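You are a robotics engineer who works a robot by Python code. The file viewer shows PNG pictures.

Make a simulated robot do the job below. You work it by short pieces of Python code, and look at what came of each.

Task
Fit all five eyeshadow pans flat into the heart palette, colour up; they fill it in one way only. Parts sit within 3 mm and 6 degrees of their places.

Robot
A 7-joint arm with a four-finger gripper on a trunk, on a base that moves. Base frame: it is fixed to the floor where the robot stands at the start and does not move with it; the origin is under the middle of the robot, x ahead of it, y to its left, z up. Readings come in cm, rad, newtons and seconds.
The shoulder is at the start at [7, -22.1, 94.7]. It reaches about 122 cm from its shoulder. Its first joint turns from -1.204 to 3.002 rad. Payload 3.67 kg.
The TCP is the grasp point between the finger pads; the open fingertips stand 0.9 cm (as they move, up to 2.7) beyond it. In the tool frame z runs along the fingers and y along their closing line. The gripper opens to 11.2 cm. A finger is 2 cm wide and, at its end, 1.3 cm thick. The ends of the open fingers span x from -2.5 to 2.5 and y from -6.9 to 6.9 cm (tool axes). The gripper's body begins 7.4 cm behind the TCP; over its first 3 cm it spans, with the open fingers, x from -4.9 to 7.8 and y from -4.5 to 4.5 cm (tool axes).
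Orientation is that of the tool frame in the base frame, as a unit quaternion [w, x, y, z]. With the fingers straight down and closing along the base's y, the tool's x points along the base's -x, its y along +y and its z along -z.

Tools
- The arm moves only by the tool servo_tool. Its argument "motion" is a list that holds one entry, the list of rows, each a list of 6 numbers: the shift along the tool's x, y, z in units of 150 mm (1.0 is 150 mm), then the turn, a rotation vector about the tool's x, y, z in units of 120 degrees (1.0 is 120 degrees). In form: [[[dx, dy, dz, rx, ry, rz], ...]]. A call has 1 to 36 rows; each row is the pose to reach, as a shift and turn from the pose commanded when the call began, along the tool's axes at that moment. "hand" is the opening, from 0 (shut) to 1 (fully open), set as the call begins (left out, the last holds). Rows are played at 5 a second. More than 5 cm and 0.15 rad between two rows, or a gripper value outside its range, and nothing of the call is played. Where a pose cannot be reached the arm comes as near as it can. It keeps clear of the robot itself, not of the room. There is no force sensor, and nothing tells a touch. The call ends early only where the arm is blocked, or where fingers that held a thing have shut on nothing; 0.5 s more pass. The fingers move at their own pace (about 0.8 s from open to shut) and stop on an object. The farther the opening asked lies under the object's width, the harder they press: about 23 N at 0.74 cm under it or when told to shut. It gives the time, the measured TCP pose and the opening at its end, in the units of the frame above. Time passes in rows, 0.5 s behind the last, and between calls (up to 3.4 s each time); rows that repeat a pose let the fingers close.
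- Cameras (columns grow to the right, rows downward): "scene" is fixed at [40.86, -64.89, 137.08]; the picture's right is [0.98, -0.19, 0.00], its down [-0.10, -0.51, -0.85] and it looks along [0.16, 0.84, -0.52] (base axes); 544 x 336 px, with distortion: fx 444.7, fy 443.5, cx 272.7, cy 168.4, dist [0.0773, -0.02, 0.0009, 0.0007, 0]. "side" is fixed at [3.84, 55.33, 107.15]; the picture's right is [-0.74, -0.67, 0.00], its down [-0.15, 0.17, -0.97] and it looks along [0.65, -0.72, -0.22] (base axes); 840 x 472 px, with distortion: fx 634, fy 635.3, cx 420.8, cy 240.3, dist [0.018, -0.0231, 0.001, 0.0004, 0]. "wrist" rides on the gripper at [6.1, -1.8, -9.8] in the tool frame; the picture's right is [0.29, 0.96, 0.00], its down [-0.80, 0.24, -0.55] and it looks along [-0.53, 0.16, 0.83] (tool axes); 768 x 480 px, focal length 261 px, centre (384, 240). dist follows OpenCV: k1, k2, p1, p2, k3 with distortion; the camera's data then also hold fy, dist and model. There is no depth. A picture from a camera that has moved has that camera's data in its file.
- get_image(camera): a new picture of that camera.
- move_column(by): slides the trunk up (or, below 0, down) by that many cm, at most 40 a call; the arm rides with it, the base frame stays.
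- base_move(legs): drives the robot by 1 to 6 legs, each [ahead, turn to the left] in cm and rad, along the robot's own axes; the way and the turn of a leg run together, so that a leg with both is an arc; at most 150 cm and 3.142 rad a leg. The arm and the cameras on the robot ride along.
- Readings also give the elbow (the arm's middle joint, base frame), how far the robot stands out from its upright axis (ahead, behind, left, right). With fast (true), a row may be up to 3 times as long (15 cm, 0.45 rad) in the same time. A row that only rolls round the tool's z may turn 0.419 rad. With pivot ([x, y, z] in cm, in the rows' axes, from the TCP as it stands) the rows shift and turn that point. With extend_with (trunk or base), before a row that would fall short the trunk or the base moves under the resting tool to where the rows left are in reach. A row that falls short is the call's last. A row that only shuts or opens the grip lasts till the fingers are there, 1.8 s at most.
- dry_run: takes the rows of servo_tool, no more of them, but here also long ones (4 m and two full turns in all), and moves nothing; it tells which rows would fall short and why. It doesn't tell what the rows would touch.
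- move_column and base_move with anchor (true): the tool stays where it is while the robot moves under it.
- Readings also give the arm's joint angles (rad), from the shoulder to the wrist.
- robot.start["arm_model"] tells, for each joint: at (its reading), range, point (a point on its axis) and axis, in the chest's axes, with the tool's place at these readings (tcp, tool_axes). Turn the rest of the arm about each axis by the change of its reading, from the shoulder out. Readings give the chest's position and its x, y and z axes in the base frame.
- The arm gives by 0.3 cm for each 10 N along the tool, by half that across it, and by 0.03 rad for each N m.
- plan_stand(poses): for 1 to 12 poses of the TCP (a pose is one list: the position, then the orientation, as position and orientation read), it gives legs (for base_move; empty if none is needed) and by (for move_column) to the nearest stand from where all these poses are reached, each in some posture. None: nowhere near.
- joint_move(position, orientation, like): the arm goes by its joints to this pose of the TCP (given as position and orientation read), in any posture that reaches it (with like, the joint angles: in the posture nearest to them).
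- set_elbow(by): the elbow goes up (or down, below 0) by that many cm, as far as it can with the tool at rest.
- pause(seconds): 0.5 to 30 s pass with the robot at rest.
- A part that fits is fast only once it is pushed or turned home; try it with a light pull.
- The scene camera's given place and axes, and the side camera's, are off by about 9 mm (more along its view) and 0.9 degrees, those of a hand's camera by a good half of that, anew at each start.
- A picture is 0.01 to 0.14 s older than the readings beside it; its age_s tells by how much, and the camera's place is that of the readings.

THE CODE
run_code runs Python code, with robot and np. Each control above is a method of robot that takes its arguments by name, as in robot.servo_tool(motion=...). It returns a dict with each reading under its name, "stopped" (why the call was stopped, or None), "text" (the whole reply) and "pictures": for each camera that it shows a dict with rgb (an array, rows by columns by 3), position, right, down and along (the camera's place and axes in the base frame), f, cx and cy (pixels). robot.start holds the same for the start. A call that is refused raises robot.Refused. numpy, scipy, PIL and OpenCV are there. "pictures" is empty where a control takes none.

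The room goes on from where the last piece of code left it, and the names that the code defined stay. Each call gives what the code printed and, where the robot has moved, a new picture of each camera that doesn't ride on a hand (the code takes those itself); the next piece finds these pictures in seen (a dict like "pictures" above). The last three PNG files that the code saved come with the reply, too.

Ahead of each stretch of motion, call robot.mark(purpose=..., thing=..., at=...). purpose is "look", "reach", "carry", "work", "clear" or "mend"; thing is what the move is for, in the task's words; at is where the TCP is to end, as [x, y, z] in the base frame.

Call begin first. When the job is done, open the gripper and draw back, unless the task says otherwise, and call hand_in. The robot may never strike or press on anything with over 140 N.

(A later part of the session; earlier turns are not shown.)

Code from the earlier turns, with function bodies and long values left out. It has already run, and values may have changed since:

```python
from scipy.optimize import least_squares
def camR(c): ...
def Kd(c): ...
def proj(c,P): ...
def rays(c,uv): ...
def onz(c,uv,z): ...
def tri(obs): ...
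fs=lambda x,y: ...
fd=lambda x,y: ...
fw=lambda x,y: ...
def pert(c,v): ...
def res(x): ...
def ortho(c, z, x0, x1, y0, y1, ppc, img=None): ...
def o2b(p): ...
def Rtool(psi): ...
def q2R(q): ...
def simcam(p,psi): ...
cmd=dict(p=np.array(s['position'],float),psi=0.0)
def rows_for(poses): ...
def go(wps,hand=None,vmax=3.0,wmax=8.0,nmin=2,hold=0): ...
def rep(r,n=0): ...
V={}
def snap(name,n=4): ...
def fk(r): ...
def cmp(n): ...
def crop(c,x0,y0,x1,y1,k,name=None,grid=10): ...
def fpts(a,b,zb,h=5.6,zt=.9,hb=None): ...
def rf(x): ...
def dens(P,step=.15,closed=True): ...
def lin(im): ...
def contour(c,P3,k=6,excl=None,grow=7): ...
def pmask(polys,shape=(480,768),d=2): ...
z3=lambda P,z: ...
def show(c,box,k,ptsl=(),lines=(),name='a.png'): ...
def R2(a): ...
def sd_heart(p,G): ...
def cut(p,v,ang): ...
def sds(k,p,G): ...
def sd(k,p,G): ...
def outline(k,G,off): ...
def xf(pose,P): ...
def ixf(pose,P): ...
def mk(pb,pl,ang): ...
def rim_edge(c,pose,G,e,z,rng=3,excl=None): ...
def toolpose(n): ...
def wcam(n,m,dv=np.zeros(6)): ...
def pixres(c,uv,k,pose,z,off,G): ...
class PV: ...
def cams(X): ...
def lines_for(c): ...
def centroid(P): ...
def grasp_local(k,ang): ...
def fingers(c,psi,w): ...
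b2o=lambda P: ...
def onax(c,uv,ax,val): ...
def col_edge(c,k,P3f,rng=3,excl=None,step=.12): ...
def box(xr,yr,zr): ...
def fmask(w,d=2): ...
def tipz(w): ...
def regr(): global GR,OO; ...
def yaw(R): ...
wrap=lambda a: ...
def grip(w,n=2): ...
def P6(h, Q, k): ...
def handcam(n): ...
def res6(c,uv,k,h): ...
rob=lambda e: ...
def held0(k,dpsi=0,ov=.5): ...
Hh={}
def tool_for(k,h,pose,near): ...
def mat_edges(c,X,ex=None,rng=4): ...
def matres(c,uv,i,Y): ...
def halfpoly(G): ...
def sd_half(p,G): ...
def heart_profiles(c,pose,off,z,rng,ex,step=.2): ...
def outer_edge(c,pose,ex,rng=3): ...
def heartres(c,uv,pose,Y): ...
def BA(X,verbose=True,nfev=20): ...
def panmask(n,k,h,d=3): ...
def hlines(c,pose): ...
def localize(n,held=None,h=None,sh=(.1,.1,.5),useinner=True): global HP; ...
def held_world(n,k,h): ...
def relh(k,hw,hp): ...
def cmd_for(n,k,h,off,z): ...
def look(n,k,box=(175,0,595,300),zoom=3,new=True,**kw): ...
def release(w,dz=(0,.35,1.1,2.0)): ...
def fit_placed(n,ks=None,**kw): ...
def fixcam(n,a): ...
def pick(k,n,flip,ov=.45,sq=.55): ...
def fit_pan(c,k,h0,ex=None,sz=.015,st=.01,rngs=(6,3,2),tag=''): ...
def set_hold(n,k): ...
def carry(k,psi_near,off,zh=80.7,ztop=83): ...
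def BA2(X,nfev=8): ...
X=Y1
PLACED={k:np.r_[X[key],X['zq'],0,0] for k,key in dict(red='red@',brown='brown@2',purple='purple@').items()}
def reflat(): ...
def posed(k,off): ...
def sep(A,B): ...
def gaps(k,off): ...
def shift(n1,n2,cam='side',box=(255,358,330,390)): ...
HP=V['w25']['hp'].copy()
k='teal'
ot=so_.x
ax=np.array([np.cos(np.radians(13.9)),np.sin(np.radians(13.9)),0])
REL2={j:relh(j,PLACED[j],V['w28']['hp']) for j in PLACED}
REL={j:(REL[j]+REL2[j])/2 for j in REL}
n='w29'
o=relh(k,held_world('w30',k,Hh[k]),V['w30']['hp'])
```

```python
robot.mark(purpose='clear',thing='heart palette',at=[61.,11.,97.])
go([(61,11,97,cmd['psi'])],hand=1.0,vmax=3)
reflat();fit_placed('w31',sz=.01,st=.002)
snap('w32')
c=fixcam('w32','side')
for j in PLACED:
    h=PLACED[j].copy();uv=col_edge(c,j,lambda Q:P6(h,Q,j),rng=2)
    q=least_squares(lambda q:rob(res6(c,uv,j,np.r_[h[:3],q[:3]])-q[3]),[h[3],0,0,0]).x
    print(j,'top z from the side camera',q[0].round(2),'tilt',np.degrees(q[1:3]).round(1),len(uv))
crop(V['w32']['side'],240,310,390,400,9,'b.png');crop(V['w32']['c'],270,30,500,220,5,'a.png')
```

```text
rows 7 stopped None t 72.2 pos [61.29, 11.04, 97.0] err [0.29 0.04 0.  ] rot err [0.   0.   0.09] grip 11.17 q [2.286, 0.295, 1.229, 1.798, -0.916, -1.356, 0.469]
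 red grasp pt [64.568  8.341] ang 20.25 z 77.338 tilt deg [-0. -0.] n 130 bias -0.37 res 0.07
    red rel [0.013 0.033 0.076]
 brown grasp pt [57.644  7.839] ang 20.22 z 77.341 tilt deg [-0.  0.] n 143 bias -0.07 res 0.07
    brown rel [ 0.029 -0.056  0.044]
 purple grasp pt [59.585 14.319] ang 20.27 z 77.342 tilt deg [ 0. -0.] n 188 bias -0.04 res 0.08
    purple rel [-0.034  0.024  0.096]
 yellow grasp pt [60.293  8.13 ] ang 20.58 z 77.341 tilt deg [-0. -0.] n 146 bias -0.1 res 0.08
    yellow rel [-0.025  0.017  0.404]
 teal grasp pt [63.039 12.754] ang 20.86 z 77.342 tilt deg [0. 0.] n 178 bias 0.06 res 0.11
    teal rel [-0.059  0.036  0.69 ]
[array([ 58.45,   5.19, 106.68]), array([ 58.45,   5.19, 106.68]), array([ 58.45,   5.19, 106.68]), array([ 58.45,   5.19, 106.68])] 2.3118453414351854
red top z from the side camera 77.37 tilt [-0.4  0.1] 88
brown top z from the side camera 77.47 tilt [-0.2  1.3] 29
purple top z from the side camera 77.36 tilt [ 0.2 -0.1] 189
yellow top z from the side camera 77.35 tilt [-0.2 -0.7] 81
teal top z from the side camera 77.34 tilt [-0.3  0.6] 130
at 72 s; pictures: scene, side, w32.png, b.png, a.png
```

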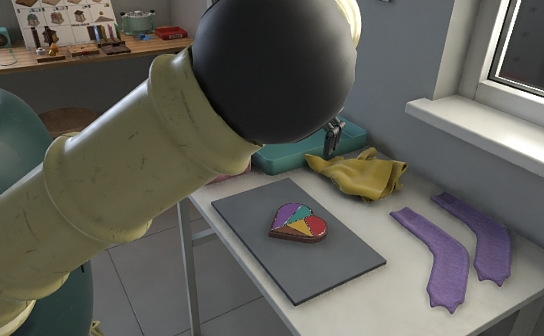

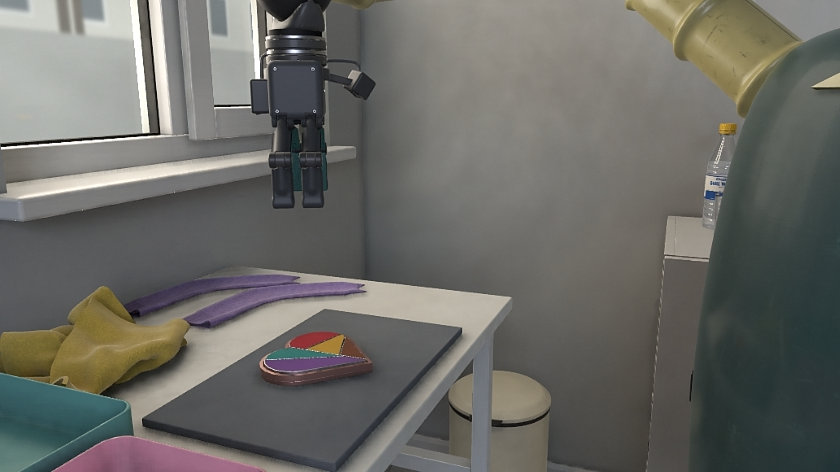

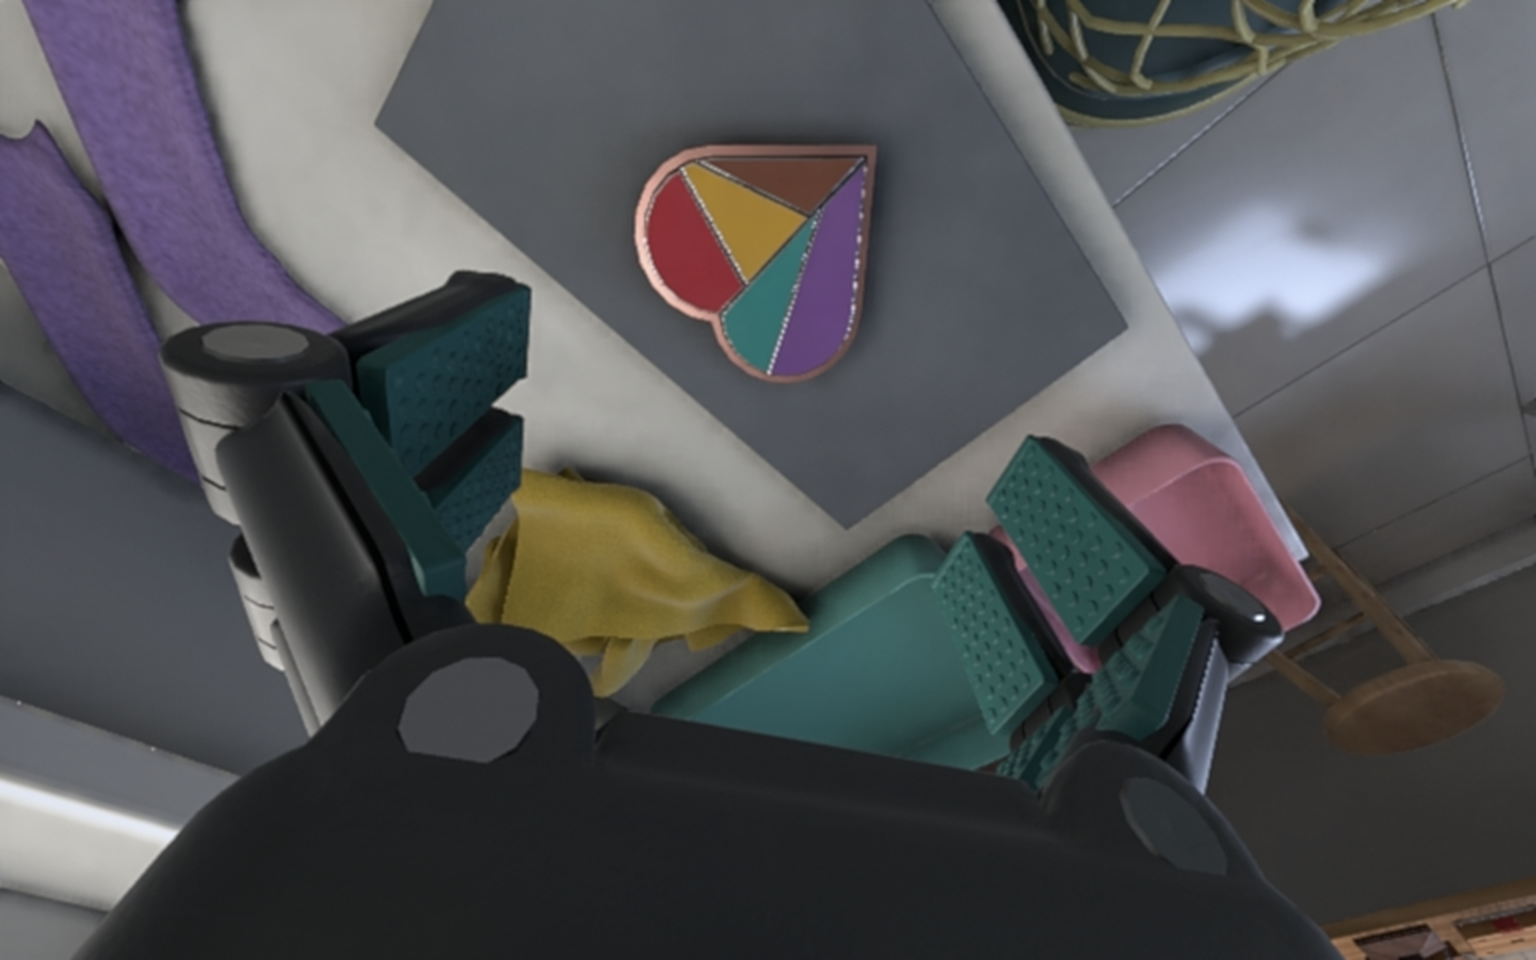

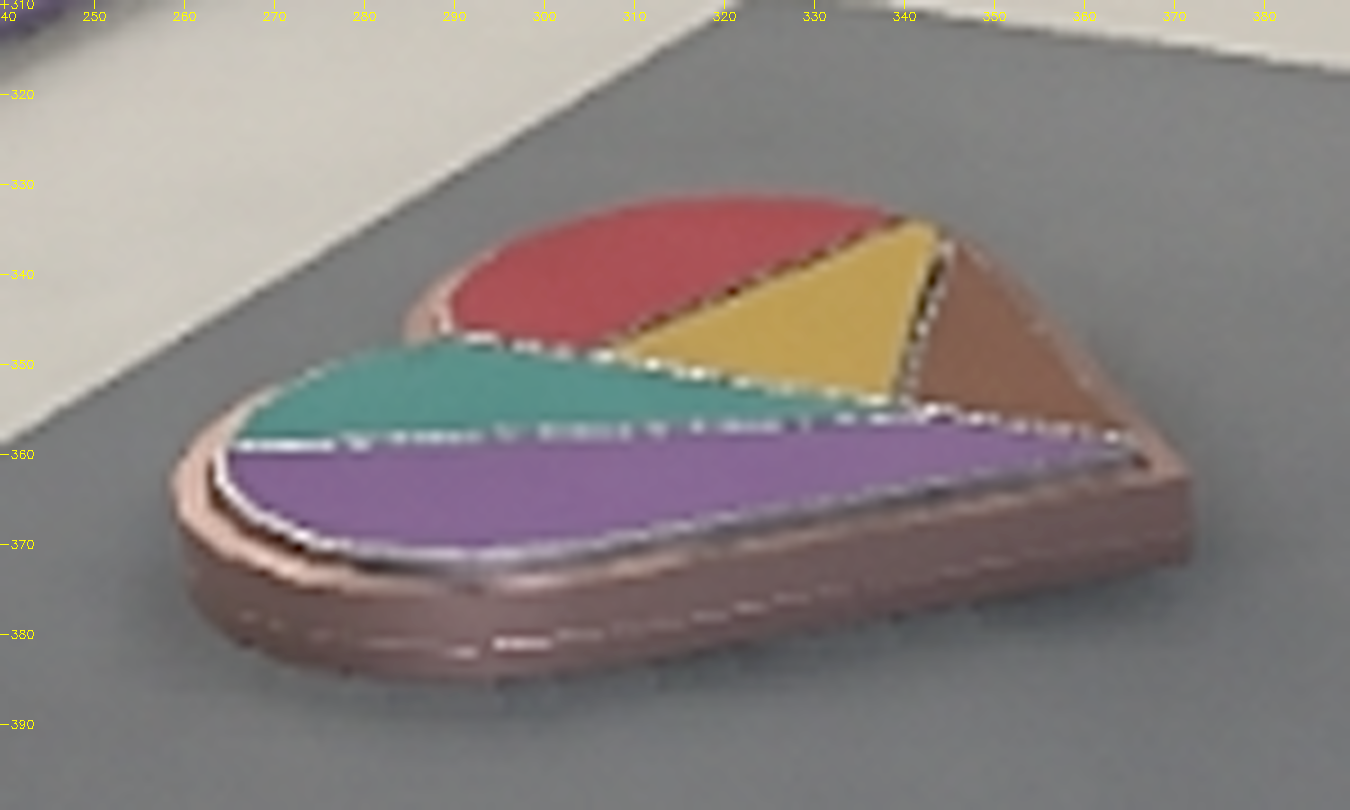

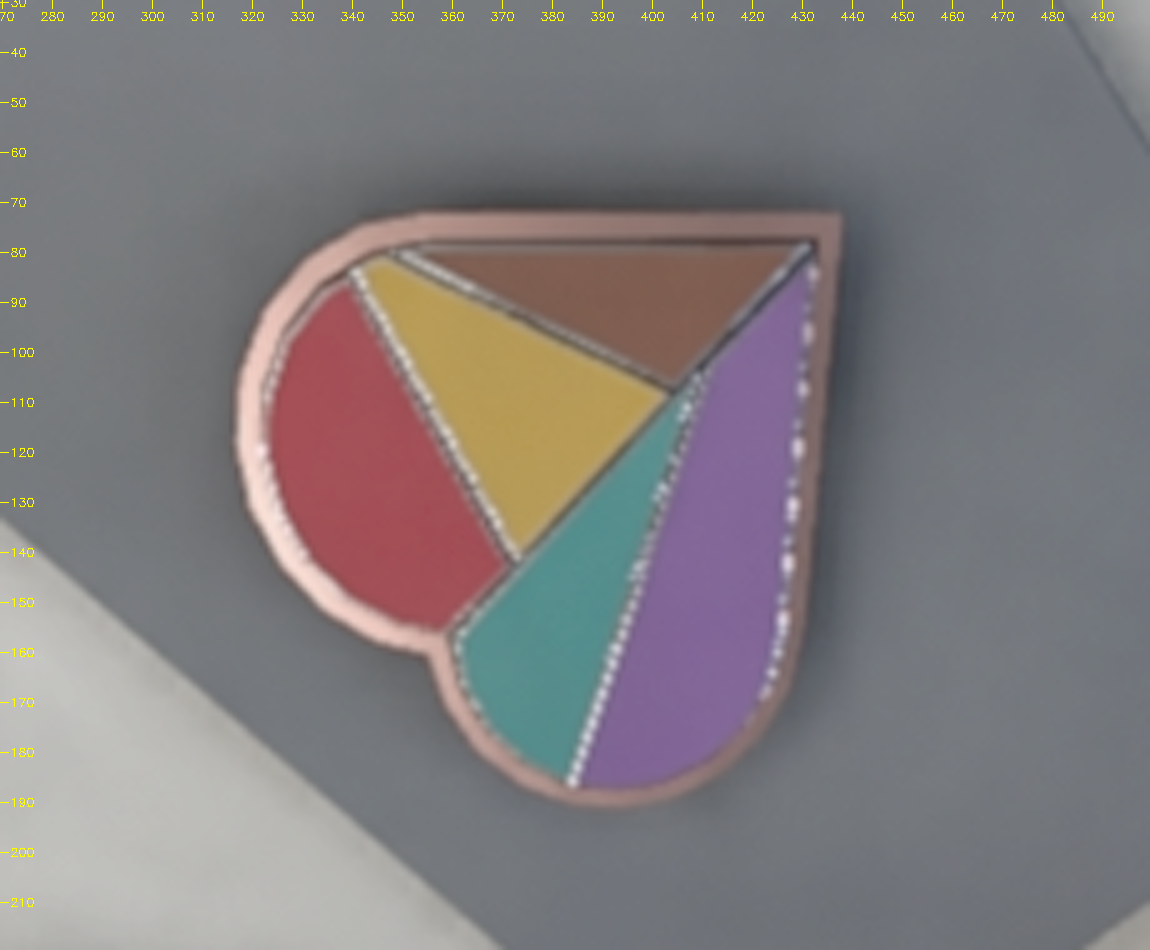

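Request:
hand_in()

```text
Handed in.
```

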